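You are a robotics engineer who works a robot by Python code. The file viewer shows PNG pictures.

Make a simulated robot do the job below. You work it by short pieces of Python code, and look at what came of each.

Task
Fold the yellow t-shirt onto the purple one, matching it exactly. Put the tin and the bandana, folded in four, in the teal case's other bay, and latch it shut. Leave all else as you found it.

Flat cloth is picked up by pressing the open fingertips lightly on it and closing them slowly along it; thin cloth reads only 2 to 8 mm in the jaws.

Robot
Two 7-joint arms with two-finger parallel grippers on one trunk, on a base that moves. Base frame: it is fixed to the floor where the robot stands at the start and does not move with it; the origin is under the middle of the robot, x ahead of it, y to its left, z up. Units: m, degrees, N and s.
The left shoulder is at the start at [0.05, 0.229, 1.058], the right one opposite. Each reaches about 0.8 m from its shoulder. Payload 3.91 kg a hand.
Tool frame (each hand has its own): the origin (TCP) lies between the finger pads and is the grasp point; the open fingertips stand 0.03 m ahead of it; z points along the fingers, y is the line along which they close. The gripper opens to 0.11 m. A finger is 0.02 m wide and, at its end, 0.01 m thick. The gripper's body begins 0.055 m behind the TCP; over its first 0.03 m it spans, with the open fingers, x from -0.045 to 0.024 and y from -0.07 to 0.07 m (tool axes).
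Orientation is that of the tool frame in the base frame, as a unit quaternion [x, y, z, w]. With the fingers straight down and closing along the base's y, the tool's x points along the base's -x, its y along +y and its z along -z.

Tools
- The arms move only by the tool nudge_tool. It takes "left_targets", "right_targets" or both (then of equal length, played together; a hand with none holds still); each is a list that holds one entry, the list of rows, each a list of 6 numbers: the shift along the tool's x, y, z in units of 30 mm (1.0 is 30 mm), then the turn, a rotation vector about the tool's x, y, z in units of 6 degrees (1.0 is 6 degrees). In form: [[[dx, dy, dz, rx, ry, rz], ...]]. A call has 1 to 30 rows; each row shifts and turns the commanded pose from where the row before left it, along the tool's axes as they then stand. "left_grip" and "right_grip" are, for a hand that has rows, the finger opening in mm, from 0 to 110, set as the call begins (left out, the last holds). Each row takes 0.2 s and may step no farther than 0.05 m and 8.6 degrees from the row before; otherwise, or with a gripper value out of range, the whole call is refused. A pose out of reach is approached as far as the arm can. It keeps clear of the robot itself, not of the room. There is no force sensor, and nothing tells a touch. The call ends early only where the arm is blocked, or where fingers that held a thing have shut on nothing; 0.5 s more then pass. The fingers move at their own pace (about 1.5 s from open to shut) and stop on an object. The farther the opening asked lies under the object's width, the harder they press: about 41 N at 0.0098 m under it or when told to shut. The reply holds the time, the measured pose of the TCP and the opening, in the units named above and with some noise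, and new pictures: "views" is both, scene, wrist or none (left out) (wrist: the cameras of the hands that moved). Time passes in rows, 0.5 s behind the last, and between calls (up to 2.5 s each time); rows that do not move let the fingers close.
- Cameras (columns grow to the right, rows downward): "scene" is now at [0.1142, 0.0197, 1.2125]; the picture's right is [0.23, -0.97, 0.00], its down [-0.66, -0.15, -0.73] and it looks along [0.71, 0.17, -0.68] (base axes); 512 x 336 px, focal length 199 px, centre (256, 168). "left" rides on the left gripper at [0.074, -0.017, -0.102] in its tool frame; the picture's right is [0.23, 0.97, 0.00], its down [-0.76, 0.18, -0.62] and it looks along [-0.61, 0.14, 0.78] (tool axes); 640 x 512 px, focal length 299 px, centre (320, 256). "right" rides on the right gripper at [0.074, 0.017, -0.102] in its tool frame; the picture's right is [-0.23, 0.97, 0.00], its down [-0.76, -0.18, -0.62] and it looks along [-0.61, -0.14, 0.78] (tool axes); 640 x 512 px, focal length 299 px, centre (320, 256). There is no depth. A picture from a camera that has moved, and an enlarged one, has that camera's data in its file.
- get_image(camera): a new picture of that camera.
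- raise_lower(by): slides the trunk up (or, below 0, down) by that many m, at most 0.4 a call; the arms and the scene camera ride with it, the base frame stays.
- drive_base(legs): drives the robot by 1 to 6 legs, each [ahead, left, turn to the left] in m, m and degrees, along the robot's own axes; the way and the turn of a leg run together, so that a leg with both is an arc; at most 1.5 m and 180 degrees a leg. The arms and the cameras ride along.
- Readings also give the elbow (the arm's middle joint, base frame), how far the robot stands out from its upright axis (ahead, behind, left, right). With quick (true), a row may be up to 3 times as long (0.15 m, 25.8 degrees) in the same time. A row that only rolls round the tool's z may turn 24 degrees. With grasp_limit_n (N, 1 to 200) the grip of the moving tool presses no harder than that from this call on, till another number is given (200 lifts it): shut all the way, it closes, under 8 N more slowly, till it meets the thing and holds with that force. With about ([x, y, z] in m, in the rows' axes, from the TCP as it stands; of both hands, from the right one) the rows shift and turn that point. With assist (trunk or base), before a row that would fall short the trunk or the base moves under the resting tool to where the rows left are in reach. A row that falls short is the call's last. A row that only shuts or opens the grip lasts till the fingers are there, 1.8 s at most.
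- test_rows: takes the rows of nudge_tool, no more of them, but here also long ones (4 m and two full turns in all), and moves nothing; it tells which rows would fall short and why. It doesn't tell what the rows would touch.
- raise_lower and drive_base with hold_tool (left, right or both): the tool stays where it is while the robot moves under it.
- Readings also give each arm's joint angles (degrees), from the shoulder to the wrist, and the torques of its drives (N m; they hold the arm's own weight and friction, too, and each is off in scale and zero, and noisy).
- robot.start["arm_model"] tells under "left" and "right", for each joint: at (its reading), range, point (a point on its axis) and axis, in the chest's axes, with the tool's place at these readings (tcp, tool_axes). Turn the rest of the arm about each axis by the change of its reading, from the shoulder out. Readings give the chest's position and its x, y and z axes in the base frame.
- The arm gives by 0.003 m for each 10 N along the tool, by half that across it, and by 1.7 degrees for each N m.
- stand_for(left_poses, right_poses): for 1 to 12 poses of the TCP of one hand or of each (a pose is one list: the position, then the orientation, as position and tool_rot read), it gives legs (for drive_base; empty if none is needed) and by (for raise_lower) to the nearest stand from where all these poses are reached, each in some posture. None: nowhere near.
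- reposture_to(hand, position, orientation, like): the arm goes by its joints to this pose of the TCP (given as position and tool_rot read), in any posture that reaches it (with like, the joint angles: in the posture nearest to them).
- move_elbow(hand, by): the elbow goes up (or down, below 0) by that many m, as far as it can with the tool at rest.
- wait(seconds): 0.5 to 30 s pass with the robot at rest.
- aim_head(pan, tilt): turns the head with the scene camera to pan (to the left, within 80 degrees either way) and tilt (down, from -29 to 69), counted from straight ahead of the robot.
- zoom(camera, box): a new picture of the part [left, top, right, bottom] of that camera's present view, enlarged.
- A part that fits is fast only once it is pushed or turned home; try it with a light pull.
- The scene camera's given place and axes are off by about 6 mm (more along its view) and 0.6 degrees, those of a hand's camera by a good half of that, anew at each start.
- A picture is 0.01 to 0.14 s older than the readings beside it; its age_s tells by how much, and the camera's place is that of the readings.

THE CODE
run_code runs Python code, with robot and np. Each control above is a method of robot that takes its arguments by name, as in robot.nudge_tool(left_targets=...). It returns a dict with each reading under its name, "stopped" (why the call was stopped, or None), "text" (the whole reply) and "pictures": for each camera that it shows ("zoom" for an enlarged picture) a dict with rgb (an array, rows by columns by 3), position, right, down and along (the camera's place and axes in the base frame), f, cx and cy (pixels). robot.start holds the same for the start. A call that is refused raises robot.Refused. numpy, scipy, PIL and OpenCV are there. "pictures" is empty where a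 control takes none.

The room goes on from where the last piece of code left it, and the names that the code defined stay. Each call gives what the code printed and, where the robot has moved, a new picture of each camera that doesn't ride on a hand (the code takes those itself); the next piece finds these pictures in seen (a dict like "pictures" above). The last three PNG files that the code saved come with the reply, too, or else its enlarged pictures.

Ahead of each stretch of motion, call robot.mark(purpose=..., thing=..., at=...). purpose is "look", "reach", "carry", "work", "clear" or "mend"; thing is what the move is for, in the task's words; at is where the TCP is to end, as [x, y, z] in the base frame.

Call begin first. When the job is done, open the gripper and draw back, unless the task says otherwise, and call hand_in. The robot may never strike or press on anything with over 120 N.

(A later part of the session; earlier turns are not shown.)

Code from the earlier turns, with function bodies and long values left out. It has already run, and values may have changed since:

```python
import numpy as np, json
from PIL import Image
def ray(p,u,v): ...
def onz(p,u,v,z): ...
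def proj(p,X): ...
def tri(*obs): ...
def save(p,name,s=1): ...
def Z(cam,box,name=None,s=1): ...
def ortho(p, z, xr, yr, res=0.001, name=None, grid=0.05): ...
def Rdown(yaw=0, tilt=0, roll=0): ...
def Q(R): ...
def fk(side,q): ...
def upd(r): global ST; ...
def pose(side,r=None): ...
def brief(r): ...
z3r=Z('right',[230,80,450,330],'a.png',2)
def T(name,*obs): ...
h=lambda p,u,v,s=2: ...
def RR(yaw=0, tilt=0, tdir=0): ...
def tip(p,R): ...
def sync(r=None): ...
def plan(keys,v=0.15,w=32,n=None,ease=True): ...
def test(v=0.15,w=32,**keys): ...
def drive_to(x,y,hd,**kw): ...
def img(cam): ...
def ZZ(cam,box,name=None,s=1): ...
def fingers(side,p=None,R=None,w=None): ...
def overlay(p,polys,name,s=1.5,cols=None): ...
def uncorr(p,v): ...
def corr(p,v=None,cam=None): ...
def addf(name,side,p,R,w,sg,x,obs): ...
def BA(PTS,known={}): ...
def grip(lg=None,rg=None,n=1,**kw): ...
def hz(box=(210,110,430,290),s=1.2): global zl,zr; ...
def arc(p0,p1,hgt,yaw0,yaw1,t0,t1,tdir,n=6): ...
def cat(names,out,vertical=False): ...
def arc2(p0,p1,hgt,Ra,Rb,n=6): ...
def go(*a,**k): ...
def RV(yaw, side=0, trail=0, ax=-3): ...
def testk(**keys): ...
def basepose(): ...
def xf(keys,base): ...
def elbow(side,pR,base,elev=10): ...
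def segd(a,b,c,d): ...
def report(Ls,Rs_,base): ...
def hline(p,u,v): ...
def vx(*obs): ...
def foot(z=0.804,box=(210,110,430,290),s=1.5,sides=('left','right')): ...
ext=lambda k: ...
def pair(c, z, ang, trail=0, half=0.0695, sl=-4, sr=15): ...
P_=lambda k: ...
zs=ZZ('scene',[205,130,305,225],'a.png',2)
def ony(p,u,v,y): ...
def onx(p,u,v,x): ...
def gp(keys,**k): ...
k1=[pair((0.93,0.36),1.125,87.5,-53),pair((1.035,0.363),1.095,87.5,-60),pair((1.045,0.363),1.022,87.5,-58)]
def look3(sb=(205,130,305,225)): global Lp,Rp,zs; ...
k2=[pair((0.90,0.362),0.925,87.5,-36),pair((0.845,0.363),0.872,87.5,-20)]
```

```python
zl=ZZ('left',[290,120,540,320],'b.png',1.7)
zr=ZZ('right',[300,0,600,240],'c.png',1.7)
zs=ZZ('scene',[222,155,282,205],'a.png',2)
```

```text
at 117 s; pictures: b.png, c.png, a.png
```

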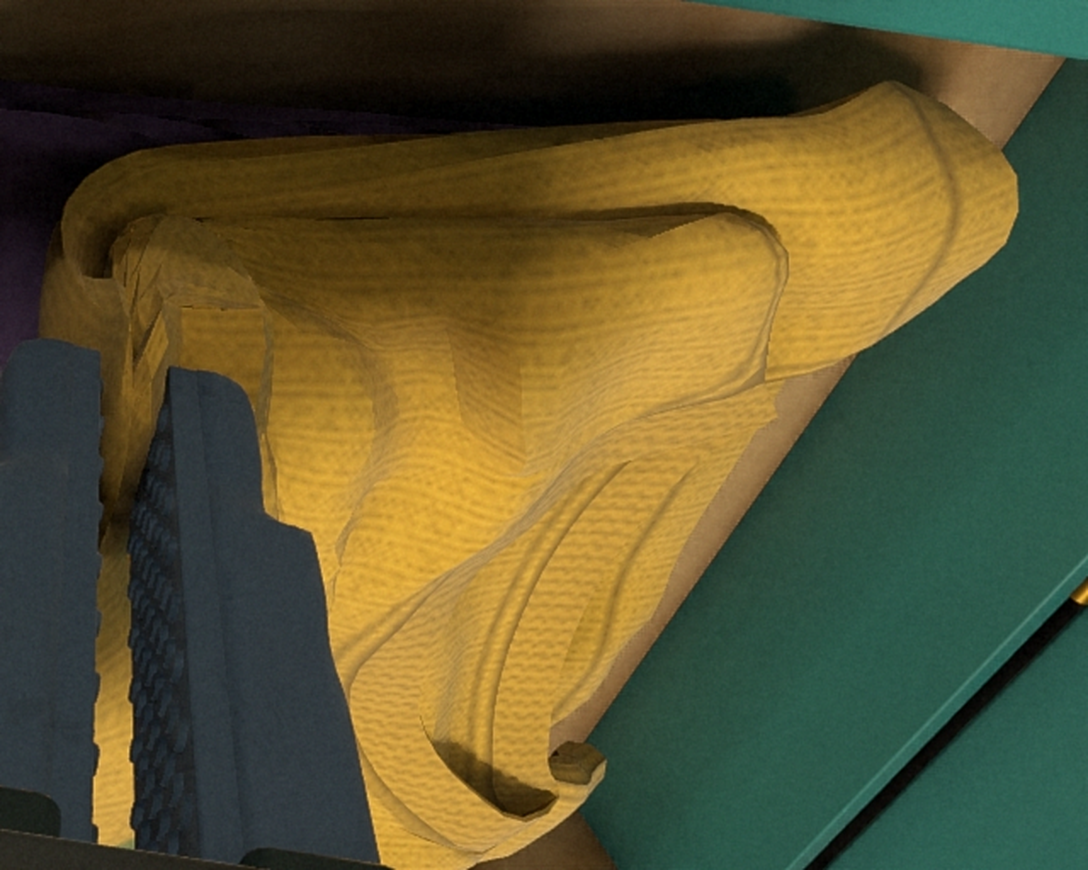

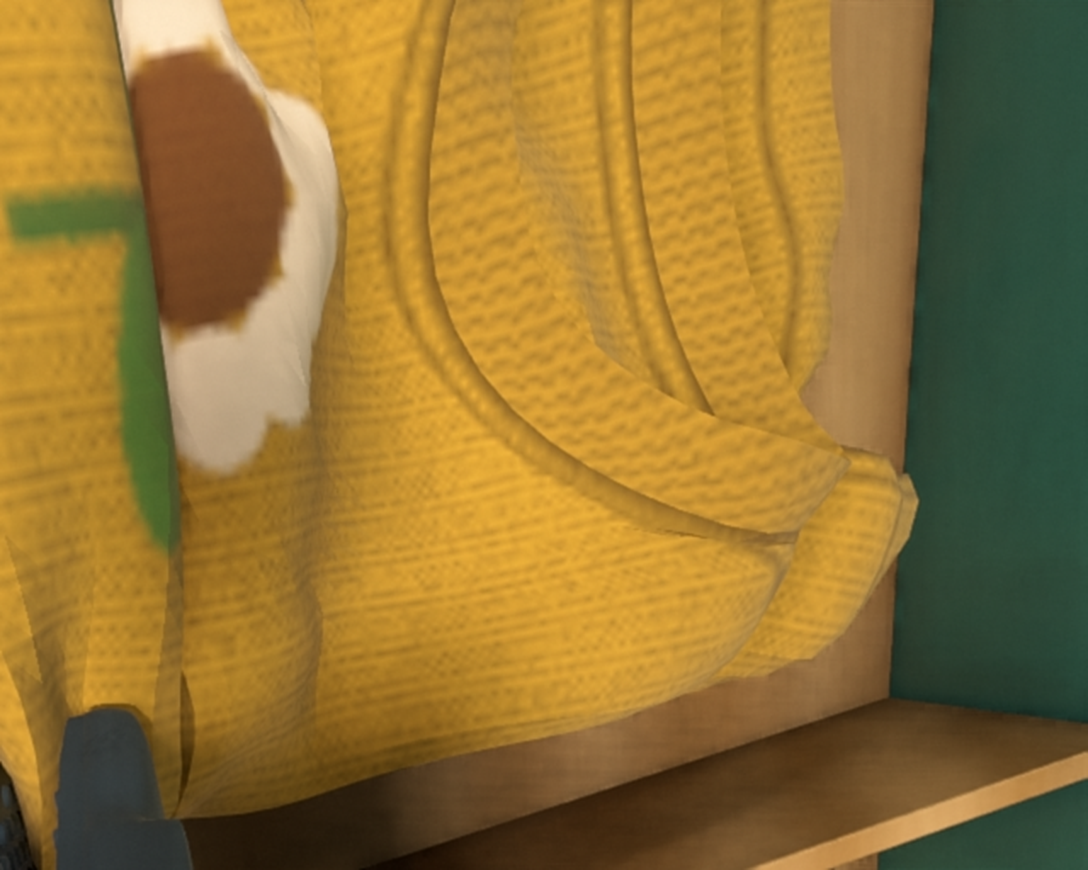

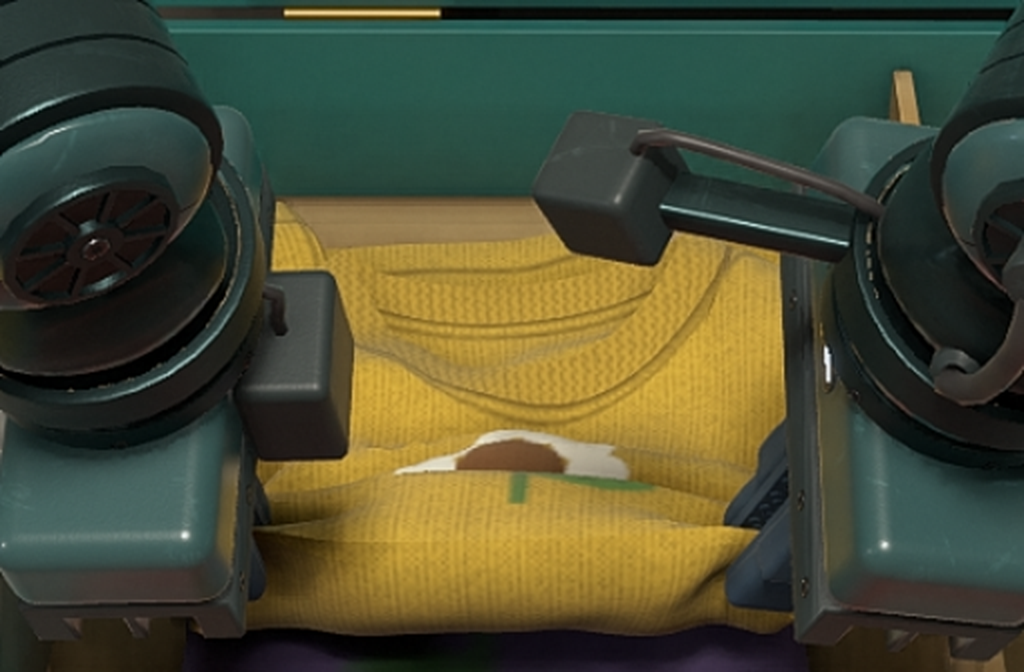

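```python
T('collar pt R',h(zr,848,460,1.7),h(zl,556,800,1.7))
T('neck seam R',h(zr,793,540,1.7),h(zs,728,250),h(zl,475,848,1.7))
T('back band R',h(zr,712,413,1.7),h(zs,652,290),h(zl,492,800,1.7))
T('back band L',h(zl,630,462,1.7),h(zs,380,310))
T('hem stitch L',h(zl,698,465,1.7),h(zs,382,271))
T('collar pt L',h(zl,768,380,1.7),h(zs,327,262))
T('hem corner R',h(zr,915,495,1.7),h(zl,605,765,1.7))
T('neckline',h(zr,430,195,1.7),h(zs,540,405))
T('brown top',h(zr,290,195,1.7),h(zs,515,438))
T('stem end',h(zr,8,218,1.7),h(zs,518,502))
for z in(0.83,0.84,0.85): print(z,'shoulder L',onz(zl,740/1.7,212/1.7,z),'hem L',onz(zl,1015/1.7,180/1.7,z),onz(zl,890/1.7,83/1.7,z))
print('purple neckline outer',onz(corr(z3r),680/2,770/2,0.818),'back neck',onz(corr(z3r),690/2,880/2,0.814))
for n,(u,v) in dict(FL=(888,355),FR=(303,452),Fm=(600,368),sL=(914,838),sR=(446,893),mL=(905,620),mR=(368,660),stem=(608,412)).items(): print(n,onz(corr(z3r),u/2,v/2,0.818))
```

```text
collar pt R [0.9951 0.298  0.8536] [0.0006 0.0006]
neck seam R [0.9739 0.2908 0.8592] [0.0031 0.0011 0.0026]
back band R [0.9626 0.3144 0.8582] [0.0017 0.0036 0.0025]
back band L [0.9673 0.3966 0.8443] [0.0002 0.0002]
hem stitch L [0.9827 0.396  0.8461] [0.0001 0.0001]
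collar pt L [0.9909 0.4131 0.8432] [0.0002 0.0002]
hem corner R [1.0288 0.284  0.838 ] [0.0008 0.0008]
neckline [0.927  0.352  0.8441] [0.0024 0.0024]
brown top [0.8996 0.3573 0.8564] [0.0005 0.0005]
stem end [0.8536 0.3579 0.8799] [0.0002 0.0002]
0.83 shoulder L [0.97768629 0.43950067 0.83      ] hem L [1.04092534 0.44666269 0.83      ] [0.99478395 0.46309743 0.83      ]
0.84 shoulder L [0.96576428 0.44492855 0.84      ] hem L [1.02495042 0.45163157 0.84      ] [0.98176618 0.46701303 0.84      ]
0.85 shoulder L [0.95384227 0.45035643 0.85      ] hem L [1.00897551 0.45660044 0.85      ] [0.9687484  0.47092862 0.85      ]
purple neckline outer [0.95698088 0.36994314 0.818     ] back neck [1.01671616 0.36473187 0.814     ]
FL [0.81931965 0.45003899 0.818     ]
FR [0.81204724 0.281284   0.818     ]
Fm [0.80575215 0.37120498 0.818     ]
sL [1.0084764 0.449556  0.818    ]
sR [0.99945124 0.27189473 0.818     ]
mL [0.90961266 0.45066898 0.818     ]
mR [0.88750111 0.27670464 0.818     ]
stem [0.81907546 0.37088196 0.818     ]
at 117 s; pictures: none, as the robot has not moved
```

```python
print('rim inner/outer',onz(Lp,161,77,0.873),onz(Lp,135,50,0.873),onz(Lp,186,285,0.873),onz(Rp,205,335,0.873),onz(Rp,70,0,0.873))
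k3=[pair((0.826,0.364),0.858,87.5,-10),pair((0.817,0.364),0.849,87.5,-5)]
testk(left=[k[0] for k in k3],right=[k[1] for k in k3])
r=gp(k3,v=0.05)
look3((222,155,292,215))
```

```text
rim inner/outer [0.78525694 0.49239413 0.873     ] [0.77956794 0.498687   0.873     ] [0.78223495 0.39470855 0.873     ] [0.77243539 0.25578394 0.873     ] [0.78320931 0.39163623 0.873     ]
every row is in reach
left tip [0.8209 0.4339 0.8513] err mm [0.7 0.5 2.3] deg [-0.  -0.4  0. ] w 0.0066 elb [0.607, 0.6649, 1.1531] 
   q [74.4, 18.7, -95.5, 65.9, 78.9, -67.9, -40.4] tau [11.36, 0.82, 4.51, 0.65, 0.25, -0.36, 0.05]
right tip [0.8137 0.2951 0.8493] err mm [-0.2  0.5  0.3] deg [ 0.2  0.2 -0. ] w 0.0062 elb [0.5877, 0.0541, 1.1811] 
   q [80.9, 17.0, -109.6, 64.4, -80.2, 52.0, -46.4] tau [14.58, 0.94, 3.15, -0.13, 0.2, -0.03, -0.17]
t 117.9 chest [0.255, 0.3714, 1.2355]
at 118 s; pictures: scene, a.png, c.png
```

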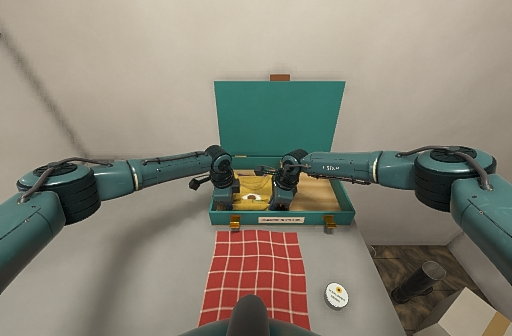

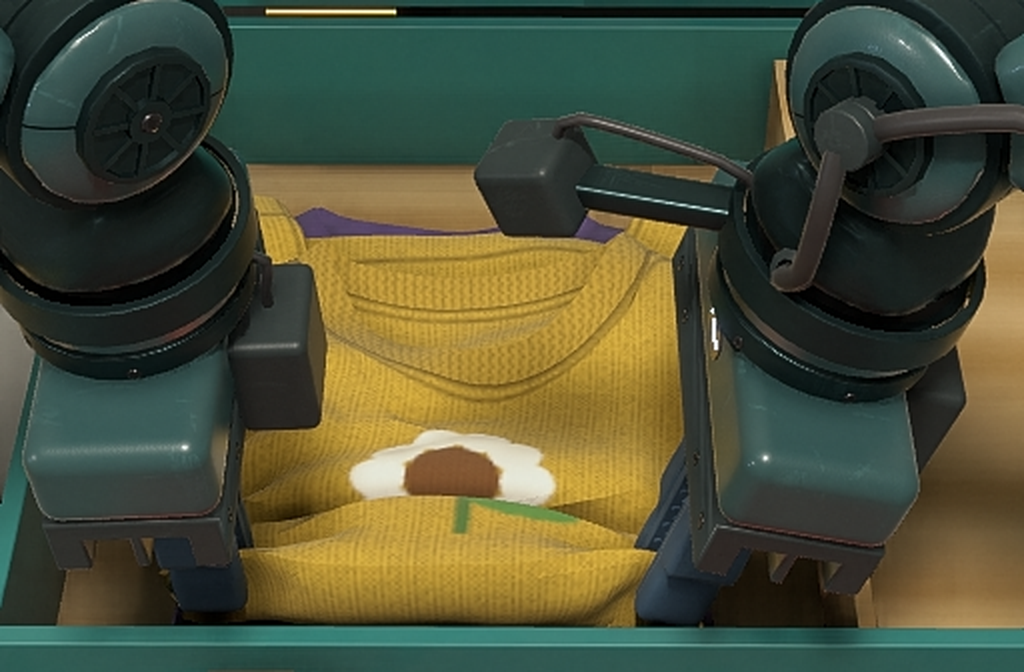

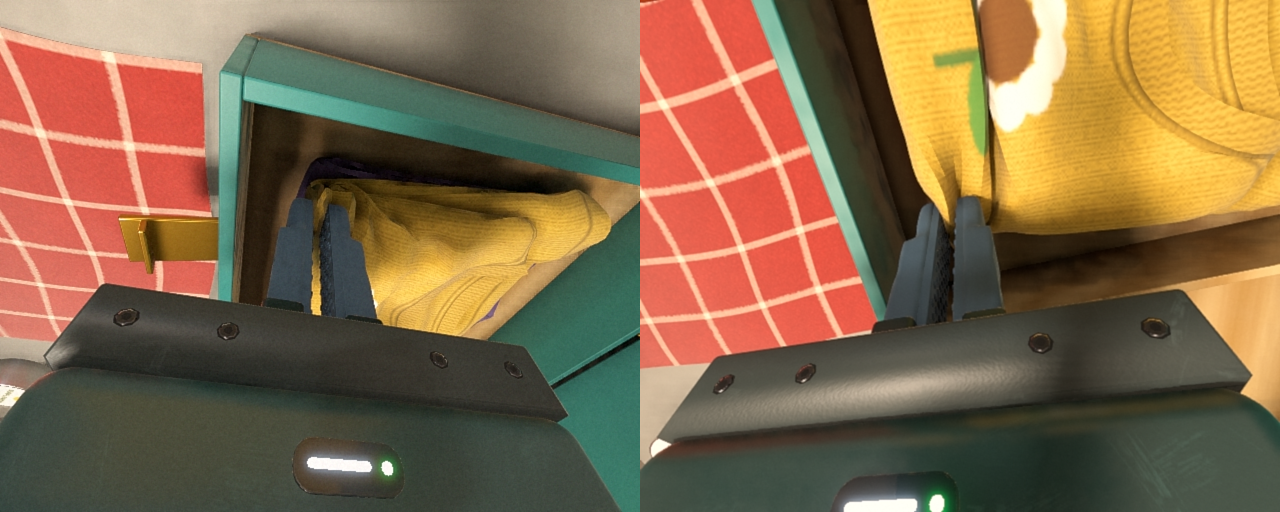

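```python
robot.mark(purpose='clear',thing='yellow t-shirt',at=[0.90,0.433,0.95])
r=grip(24,24)
r=gp([pair((0.814,0.364),0.885,87.5,-5),pair((0.84,0.364),0.925,87.5,-10,half=0.075),pair((0.90,0.364),0.93,87.5,-20,half=0.085)],v=0.09)
look3((215,150,300,218))
ortho(Lp,0.845,(0.76,1.1),(0.2,0.52),0.0005,'t1.png',0.02);ortho(Rp,0.845,(0.76,1.1),(0.2,0.52),0.0005,'t2.png',0.02);cat(['t1.png','t2.png'],'b.png')
```

```text
left tip [0.8204 0.4345 0.8492] err mm [0.2 1.1 0.2] w 0.0244 tau [13.05, -0.29, 5.46, 0.34, -0.04, 0.2, -0.01]
right tip [0.8136 0.2949 0.8497] err mm [-0.3  0.2  0.6] w 0.0242 tau [15.02, 0.38, 3.87, -0.47, 0.18, -0.3, -0.22]
t 124.2
left tip [0.9039 0.4495 0.9299] err mm [ 0.2  0.6 -0.1] deg [ 0.   0.  -0.2] w 0.0244 elb [0.613, 0.671, 1.1849] 
   q [80.5, 19.9, -92.4, 63.6, 72.3, -64.2, -42.7] tau [14.74, 0.69, 5.93, 0.17, -0.25, 0.24, 0.07]
right tip [0.8962 0.279  0.9301] err mm [-0.1 -0.2  0.1] deg [0.  0.  0.1] w 0.0242 elb [0.592, 0.053, 1.2201] 
   q [88.4, 17.3, -109.3, 61.8, -84.7, 47.2, -47.8] tau [16.19, 0.8, 3.8, -0.84, -0.02, -0.57, -0.16]
t 126.3 chest [0.2552, 0.3714, 1.2355]
at 126 s; pictures: scene, a.png, c.png, b.png
```

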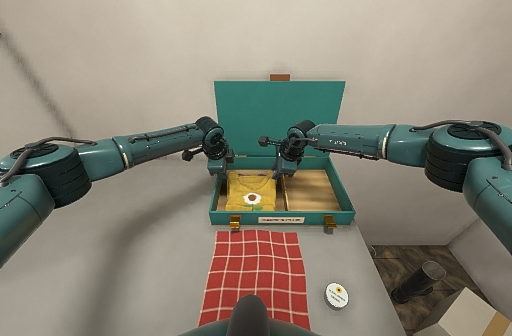

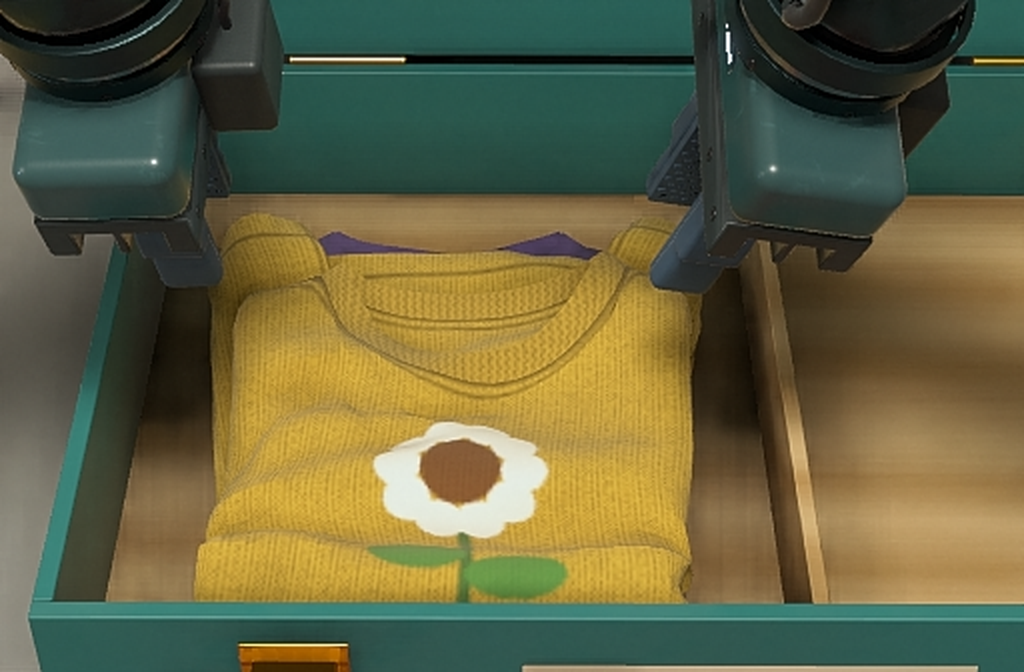

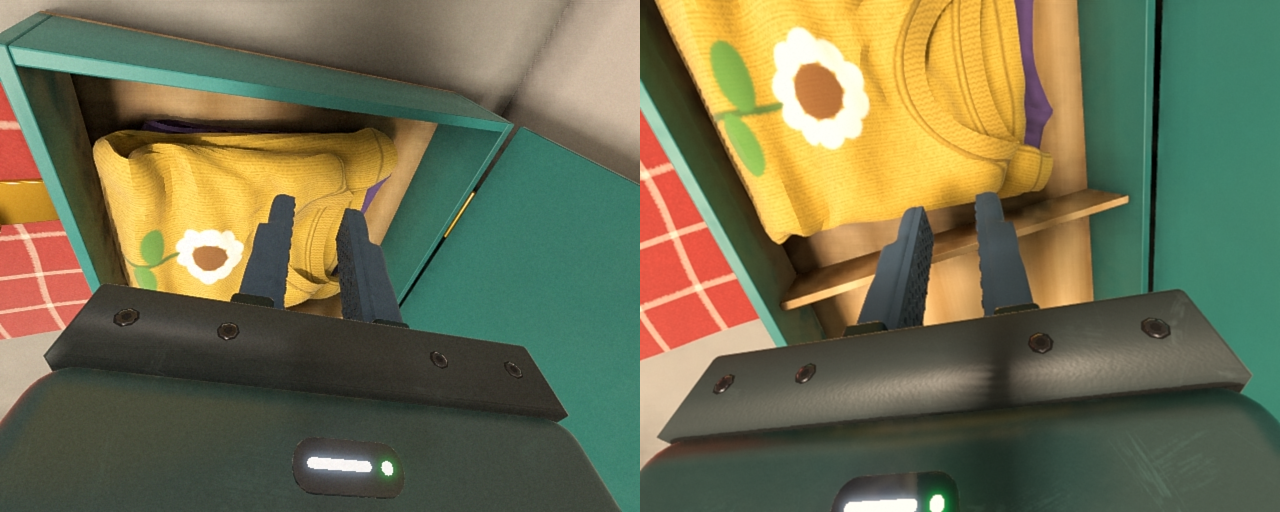

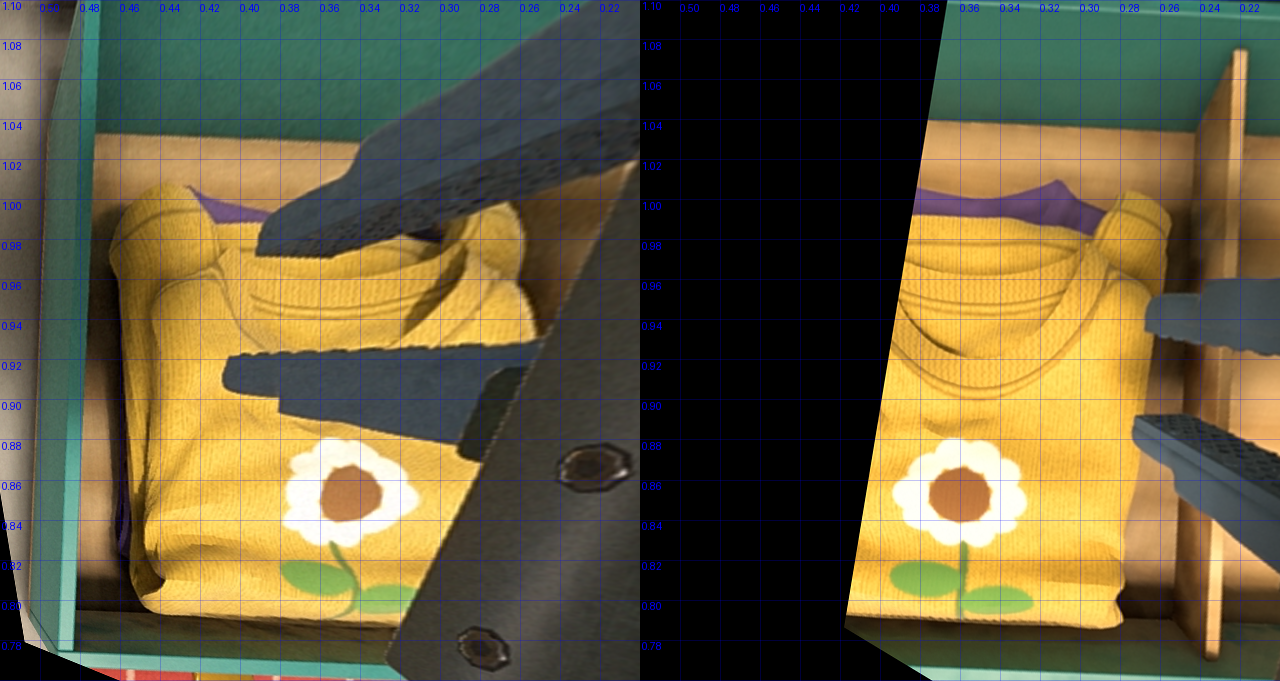

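```python
zl=ZZ('left',[230,100,430,260],'b.png',1.7)
zr=ZZ('right',[240,80,440,240],'c.png',1.7)
zs=ZZ('scene',[222,163,282,203],'a.png',2)
```

```text
at 126 s; pictures: b.png, c.png, a.png
```

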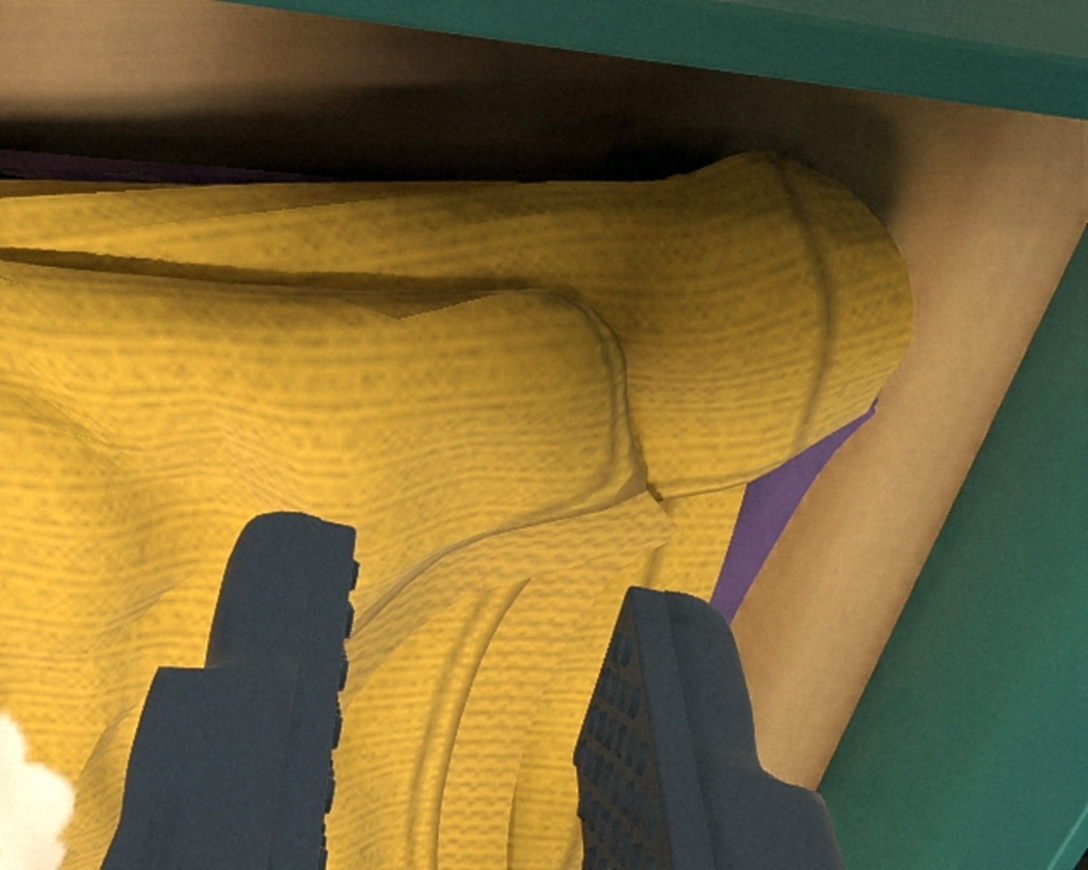

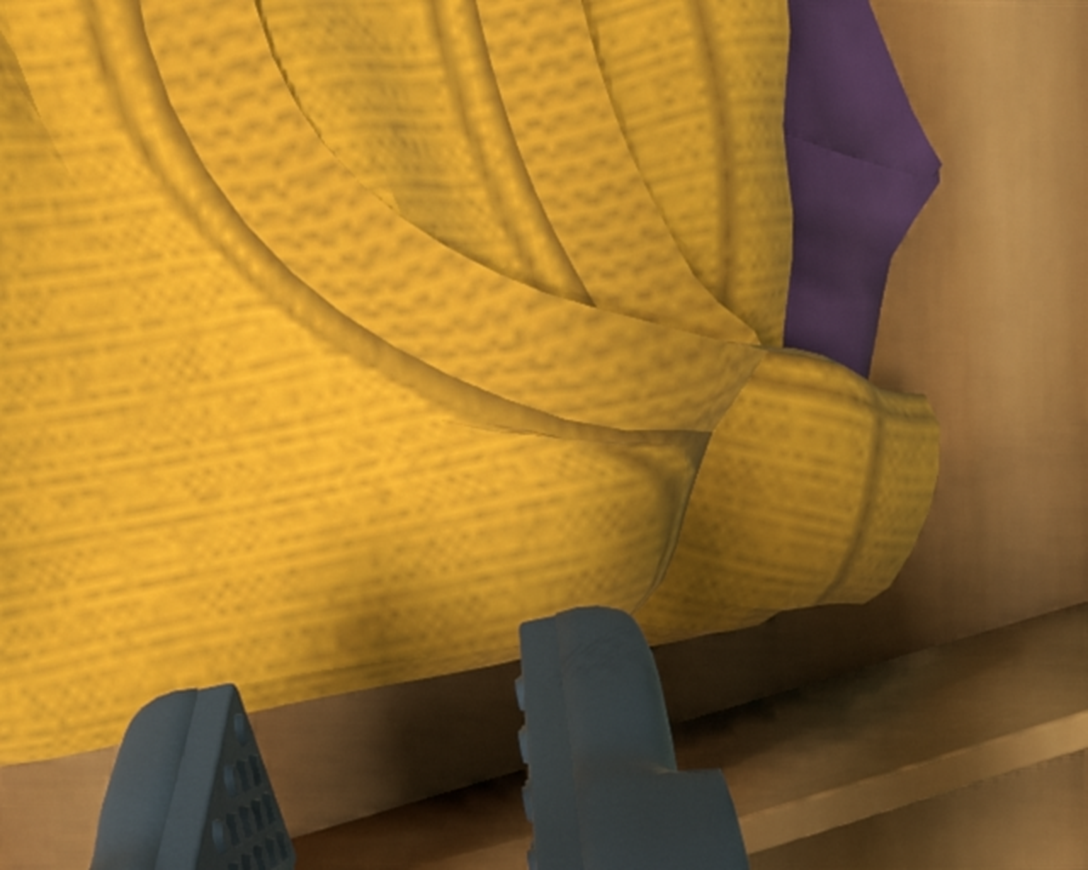

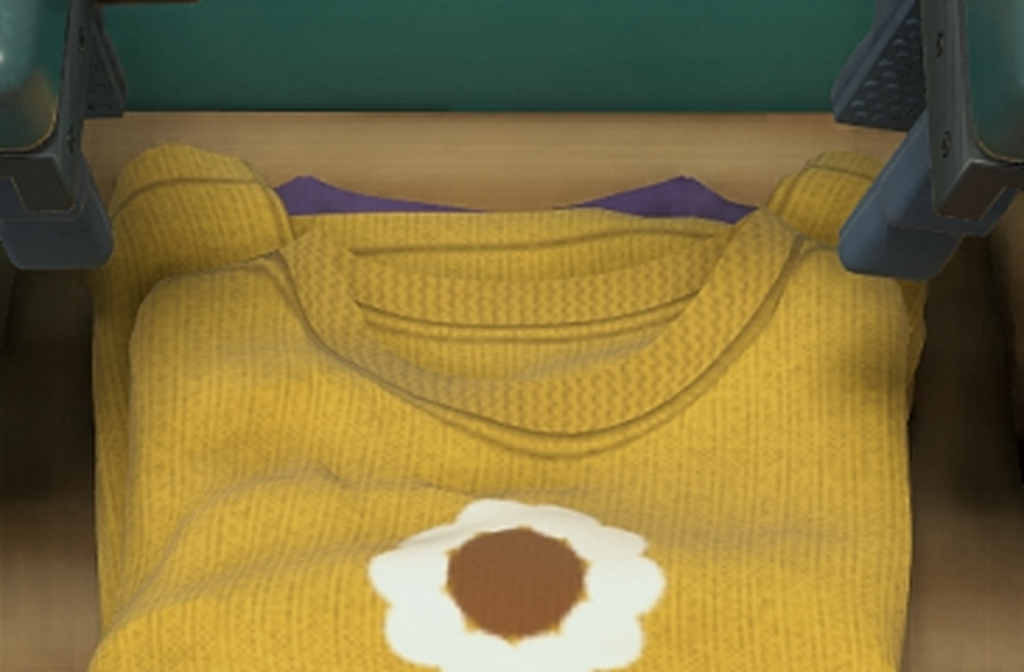

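```python
T('collar R',h(zr,763,347,1.7),h(zs,762,209))
T('neck seam R',h(zr,708,433,1.7),h(zs,802,238))
T('neck seam L',h(zl,645,490,1.7),h(zs,280,253))
T('collar L',h(zl,672,520,1.7),h(zs,315,227))
T('shoulder L',h(zl,575,300,1.7),h(zs,150,290))
T('hem L',h(zl,912,300,1.7),h(zs,165,146))
T('hem R',h(zr,928,395,1.7),h(zs,820,153))
T('purple collar R',h(zr,941,168,1.7),h(zs,685,177))
T('purple collar L',h(zl,877,405,1.7),h(zs,305,177))
T('flower',(Rp,181,90),h(zs,516,582),(Lp,209,258))
T('leaf join',(Rp,112,112),(Lp,163,262))
for z in (0.845,0.855): print(onz(zr,640/1.7,608/1.7,z),onz(zr,300/1.7,705/1.7,z))
for base in[(0.30,0.364,-2.5,-0.17),(0.255,0.37,-2.5,-0.17)]:
  for tr in(0,-8):
    kk=[pair((0.94,0.361),0.88,87.5,tr,0.066,-15,15),pair((0.94,0.361),0.836,87.5,tr,0.066,-15,15),pair((0.99,0.359),0.855,87.5,tr-16,0.066,-15,15)]
    print(base,tr);testk(left=xf([k[0] for k in kk],base),right=xf([k[1] for k in kk],base))
```

```text
collar R [0.9795 0.2952 0.8439] [0.0004 0.0004]
neck seam R [0.9688 0.2863 0.8439] [0.0005 0.0005]
neck seam L [0.969  0.4123 0.8445] [0.0009 0.0009]
collar L [0.9777 0.4046 0.8433] [0.0003 0.0003]
shoulder L [0.9497 0.4434 0.8482] [0.002 0.002]
hem L [1.0096 0.4428 0.8421] [0.0009 0.0009]
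hem R [1.0094 0.279  0.8352] [0.0009 0.0009]
purple collar R [1.0351 0.3099 0.8057] [0. 0.]
purple collar L [1.0318 0.4093 0.8132] [0.0009 0.0009]
flower [0.8528 0.3585 0.856 ] [0.0021 0.0015 0.0018]
leaf join [0.8163 0.3567 0.8563] [0.0016 0.0016]
[0.95278662 0.26499767 0.845     ] [0.9005667  0.26730725 0.845     ]
[0.94905775 0.26735199 0.855     ] [0.8991632  0.26955873 0.855     ]
(0.3, 0.364, -2.5, -0.17) 0
every row is in reach
(0.3, 0.364, -2.5, -0.17) -8
every row is in reach
(0.255, 0.37, -2.5, -0.17) 0
left hand would fall short: row 1, 2, 3 (row 1: the arm is stretched; short by 0.033 m and 6.0 degrees; no clear posture reaches the last pose from here; it does with the base 0.1 m ahead and 0.0 to the left; it does with the tool turned by [-3.0, -29.0, 7.0] degrees about the base axes; with assist the robot looks for a place from which the rows are in reach)
right hand would fall short: row 1, 2, 3 (row 1: the arm is stretched; short by 0.042 m and 6.0 degrees; no clear posture reaches the last pose from here; it does with the base 0.1 m ahead and 0.0 to the left; it does with the tool turned by [1.0, -29.0, -8.0] degrees about the base axes; with assist the robot looks for a place from which the rows are in reach)
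(0.255, 0.37, -2.5, -0.17) -8
right hand would fall short: row 1, 2, 3 (row 1: the arm is stretched; short by 0.01 m and 1.0 degrees; another posture of the arm reaches the last pose; with assist the robot looks for a place from which the rows are in reach)
at 126 s; pictures: scene
```

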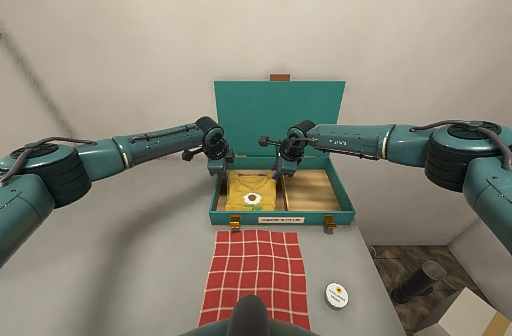

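```python
robot.mark(purpose='mend',thing='shoulders of the yellow t-shirt, to match the purple collar',at=[0.937,0.425,0.864])
r=upd(robot.raise_lower(by=-0.165,hold_tool='both'));sync();brief(r)
drive_to(0.298,0.362,-2.5)
RLs=RV(-92.5,-10,-2,87.5);RRs=RV(-92.5,15,-2,87.5)
kL=[tip([0.937,0.425,0.868],RLs),tip([0.937,0.425,0.833],RLs),tip([0.99,0.432,0.855],RV(-92.5,-10,-18,87.5))]
kR=[tip([0.940,0.285,0.868],RRs),tip([0.940,0.285,0.833],RRs),tip([0.99,0.292,0.855],RV(-92.5,15,-18,87.5))]
testk(left=kL,right=kR)
```

```text
t 129.2 stopped None base [0.2514, 0.3694, -2.4] chest [0.255, 0.3712, 1.0722]
  left [0.8942 0.4525 0.9591] z [ 0.337 -0.085 -0.938] y [ 0.939 -0.044  0.342] w 0.0244 elb [0.6151, 0.6761, 1.1039] q [95.9, 20.8, -87.8, 65.6, 82.0, -79.3, -45.2]
  right [0.8855 0.2714 0.9585] z [ 0.339  0.247 -0.908] y [ 0.939 -0.04   0.34 ] w 0.0242 elb [0.5822, 0.043, 1.1399] q [104.0, 19.4, -104.0, 64.9, -76.6, 62.6, -48.6]
t 130.4 stopped None base [0.2993, 0.3612, -2.5] chest [0.2979, 0.3623, 1.0721]
  left [0.9365 0.4448 0.9578] z [ 0.336 -0.083 -0.938] y [ 0.94 -0.04  0.34] w 0.0244 elb [0.656, 0.668, 1.1032] q [95.9, 20.8, -87.8, 65.6, 81.9, -79.2, -45.1]
  right [0.9285 0.2642 0.9575] z [ 0.34   0.245 -0.908] y [ 0.939 -0.038  0.342] w 0.0242 elb [0.6248, 0.035, 1.139] q [103.9, 19.3, -104.1, 65.0, -76.6, 62.5, -48.5]
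every row is in reach
at 130 s; pictures: scene
```

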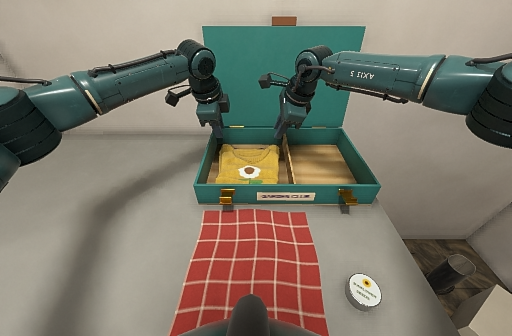

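```python
r=go(left=kL[:1],right=kR[:1],lg=36,rg=36,v=0.1)
foot(0.84)
```

```text
left tip [0.937  0.4248 0.8684] err mm [ 0.  -0.1  0.4] deg [-0.  -0.  -0.1] w 0.0363 elb [0.668, 0.6079, 1.0702] 
   q [89.1, 9.6, -83.7, 39.9, 92.4, -86.5, -60.2] tau [15.76, 0.97, 4.55, 0.25, 0.06, 0.18, 0.04]
right tip [0.9403 0.2845 0.868 ] err mm [ 0.2 -0.6 -0.1] deg [ 0.2 -0.2  0.2] w 0.0363 elb [0.648, 0.1231, 1.0871] 
   q [93.5, 2.6, -100.7, 29.6, -66.2, 79.5, -65.5] tau [16.77, 0.13, 2.1, -1.09, 0.41, -0.11, -0.25]
t 131.6 chest [0.2977, 0.3621, 1.0722]
at 132 s; pictures: scene, a.png, b.png
```

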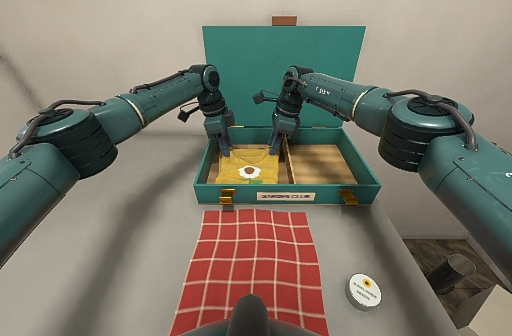

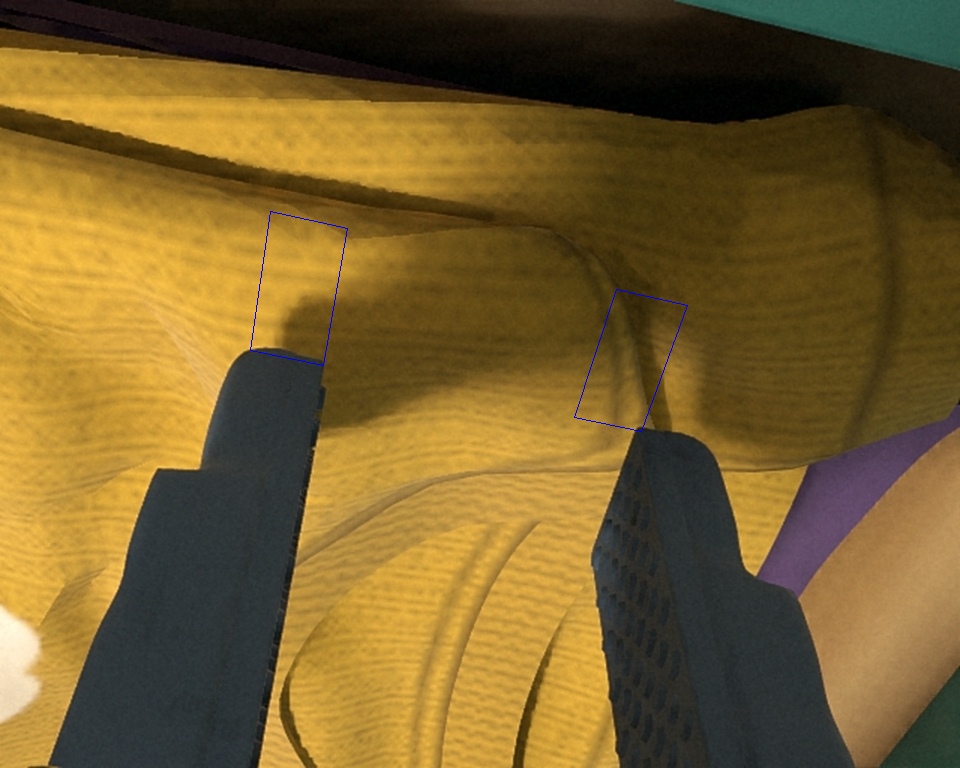

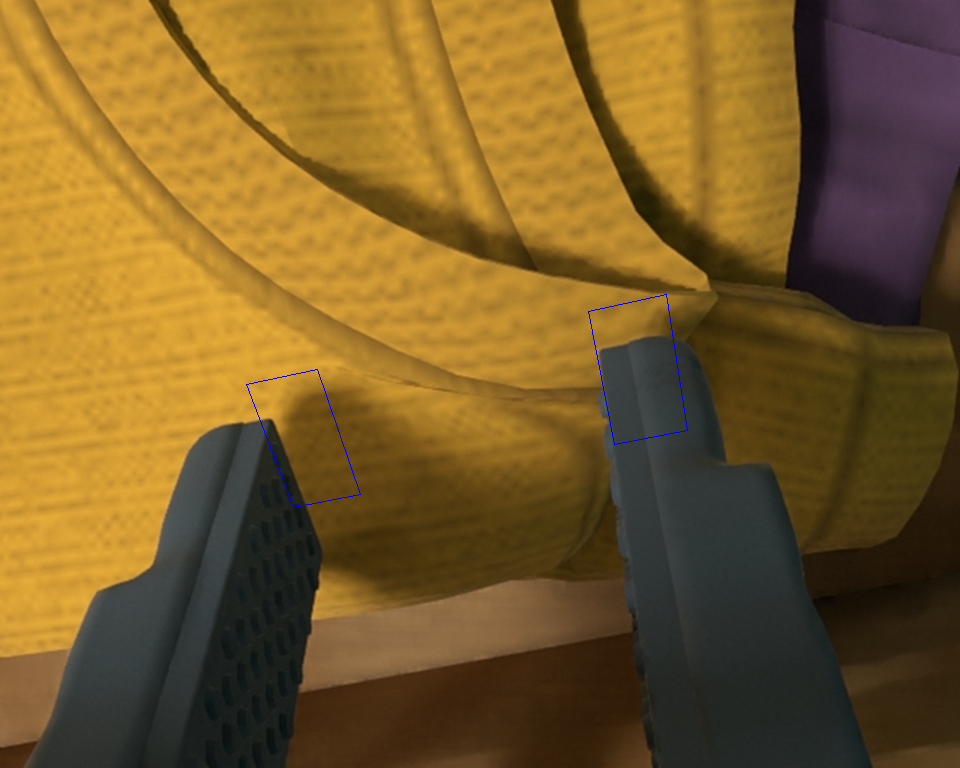

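```python
r=go(left=[tip([0.928,0.425,0.855],RLs),tip([0.928,0.425,0.832],RLs)],right=[tip([0.930,0.283,0.855],RRs),tip([0.930,0.283,0.832],RRs)],v=0.05)
hz()
```

```text
left tip [0.9274 0.425  0.8375] err mm [-0.8  0.1  5.5] deg [-0.  -0.3  0. ] w 0.0363 elb [0.6659, 0.6209, 1.0508] 
   q [85.7, 12.1, -83.9, 45.4, 90.6, -83.4, -57.6] tau [11.55, -0.14, 3.19, -0.21, 0.04, -0.13, -0.06]
right tip [0.9298 0.2825 0.8385] err mm [-0.4 -0.7  6.4] deg [ 0.3 -0.3  0.2] w 0.0361 elb [0.647, 0.102, 1.0761] 
   q [91.4, 6.6, -101.5, 37.7, -67.6, 74.9, -62.3] tau [11.38, 0.54, 0.35, -0.46, -0.03, 0.14, -0.24]
t 132.8 chest [0.2966, 0.3625, 1.0724]
at 133 s; pictures: scene, a.png, b.png
```

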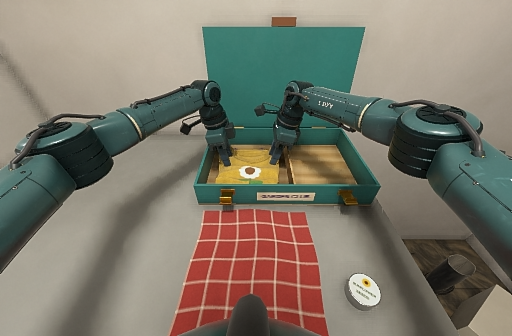

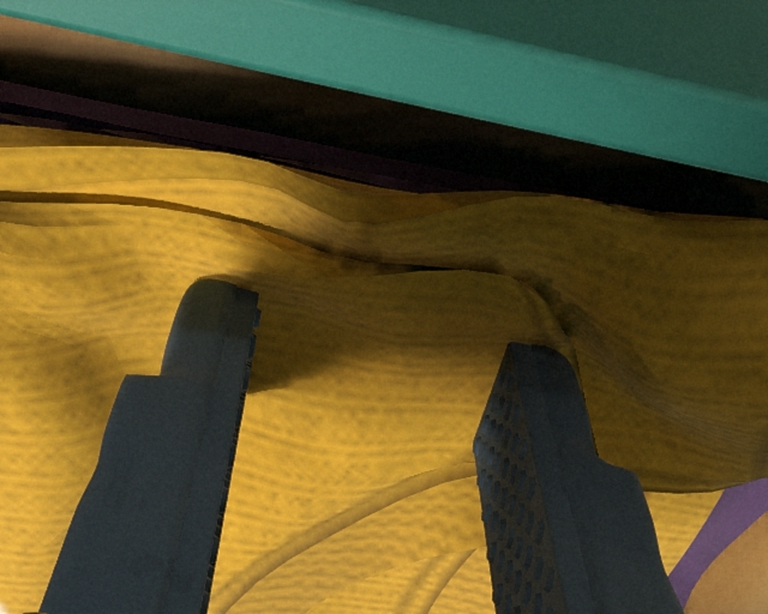

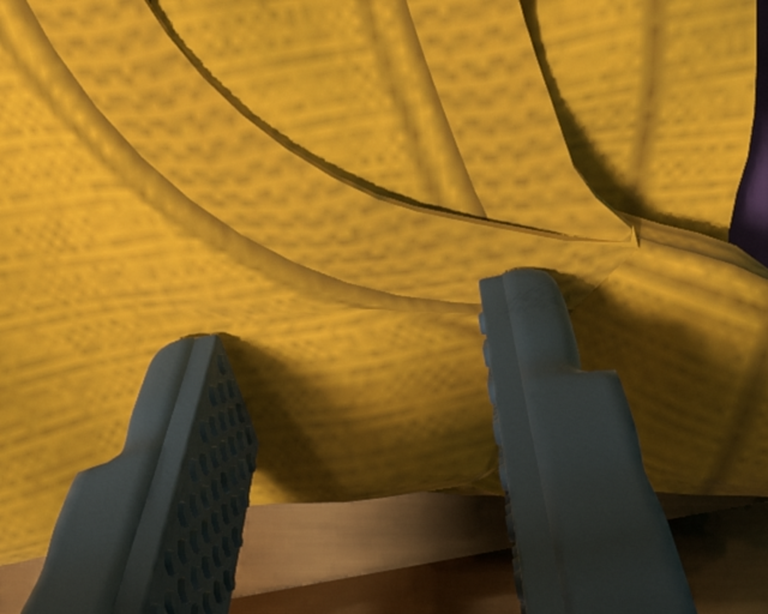

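```python
r=go(left=[tip([0.928,0.425,0.835],RLs)],right=[tip([0.930,0.283,0.8355],RRs)],n=1,post=7,lg=0,rg=0,grasp_limit_n=7.5)
hz()
```

```text
left tip [0.9279 0.4245 0.8383] err mm [-0.4 -0.4  3.3] deg [-0.1 -0.6  0.1] w 0.0077 elb [0.6659, 0.6229, 1.0511] 
   q [85.7, 12.3, -83.6, 45.9, 90.3, -83.3, -57.3] tau [12.35, 1.05, 3.25, -0.05, -0.23, -0.26, 0.03]
right tip [0.9293 0.2836 0.839 ] err mm [-0.6  0.5  3.4] deg [0.3 0.2 0.2] w 0.0088 elb [0.647, 0.1051, 1.0761] 
   q [91.4, 6.1, -101.3, 36.9, -67.5, 75.6, -62.5] tau [14.25, 1.19, 0.89, -1.5, -0.16, -0.13, -0.27]
t 135.1 chest [0.297, 0.3624, 1.0721]
at 135 s; pictures: scene, a.png, b.png
```

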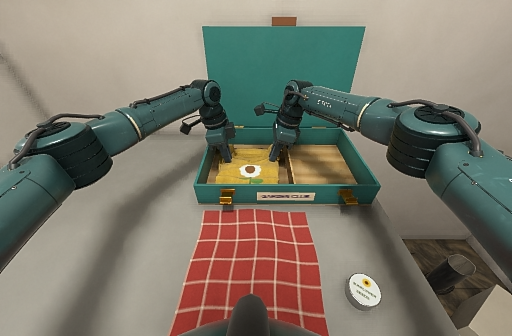

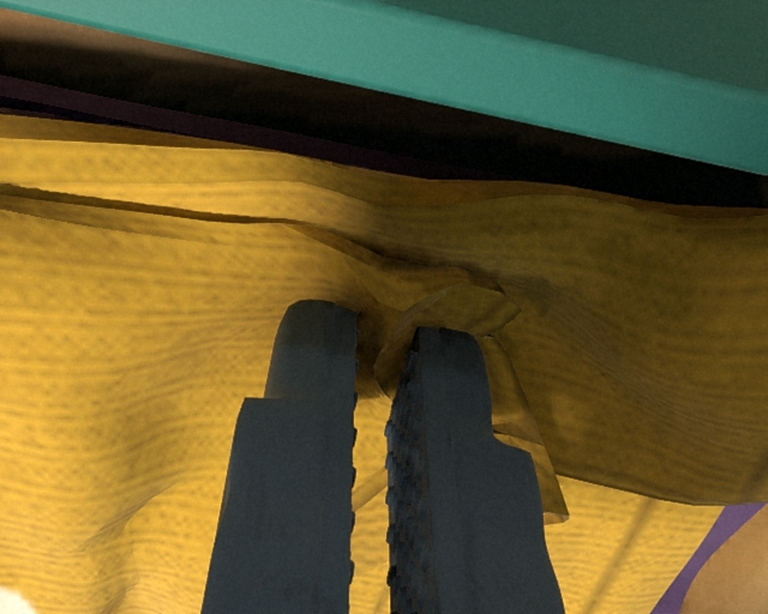

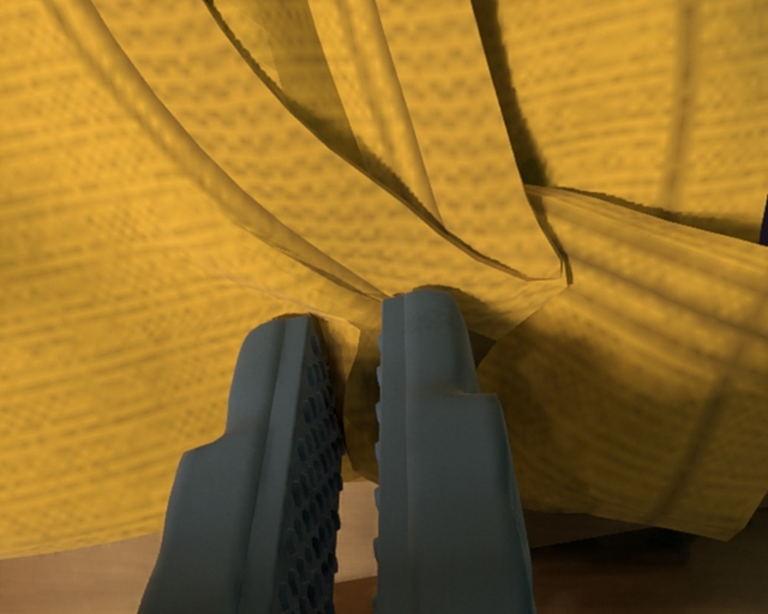

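```python
r=go(left=[tip([0.930,0.425,0.85],RV(-92.5,-10,-4,87.5)),tip([0.945,0.428,0.858],RV(-92.5,-10,-8,87.5))],right=[tip([0.932,0.283,0.85],RV(-92.5,15,-4,87.5)),tip([0.947,0.286,0.858],RV(-92.5,15,-8,87.5))],v=0.04,pre=4,lg=0,rg=0,grasp_limit_n=25)
hz((140,40,500,328))
zs=ZZ('scene',[200,125,300,195],'c.png',2)
```

```text
left tip [0.9446 0.4276 0.8588] err mm [-0.3 -0.4  0.8] deg [-0.1  0.1  0. ] w 0.0024 elb [0.6652, 0.632, 1.0639] 
   q [88.1, 14.1, -85.2, 48.8, 89.7, -79.9, -56.5] tau [14.95, 1.07, 4.94, -0.32, -0.04, 0.08, 0.0]
right tip [0.9466 0.2865 0.8585] err mm [-0.4  0.5  0.5] deg [ 0.   0.  -0.1] w 0.0055 elb [0.6461, 0.0972, 1.089] 
   q [93.8, 7.5, -101.8, 41.1, -70.2, 70.8, -59.9] tau [16.95, 1.18, 2.49, -1.7, 0.08, -0.28, -0.21]
t 137.7 chest [0.298, 0.3624, 1.0723]
at 138 s; pictures: scene, a.png, b.png, c.png
```

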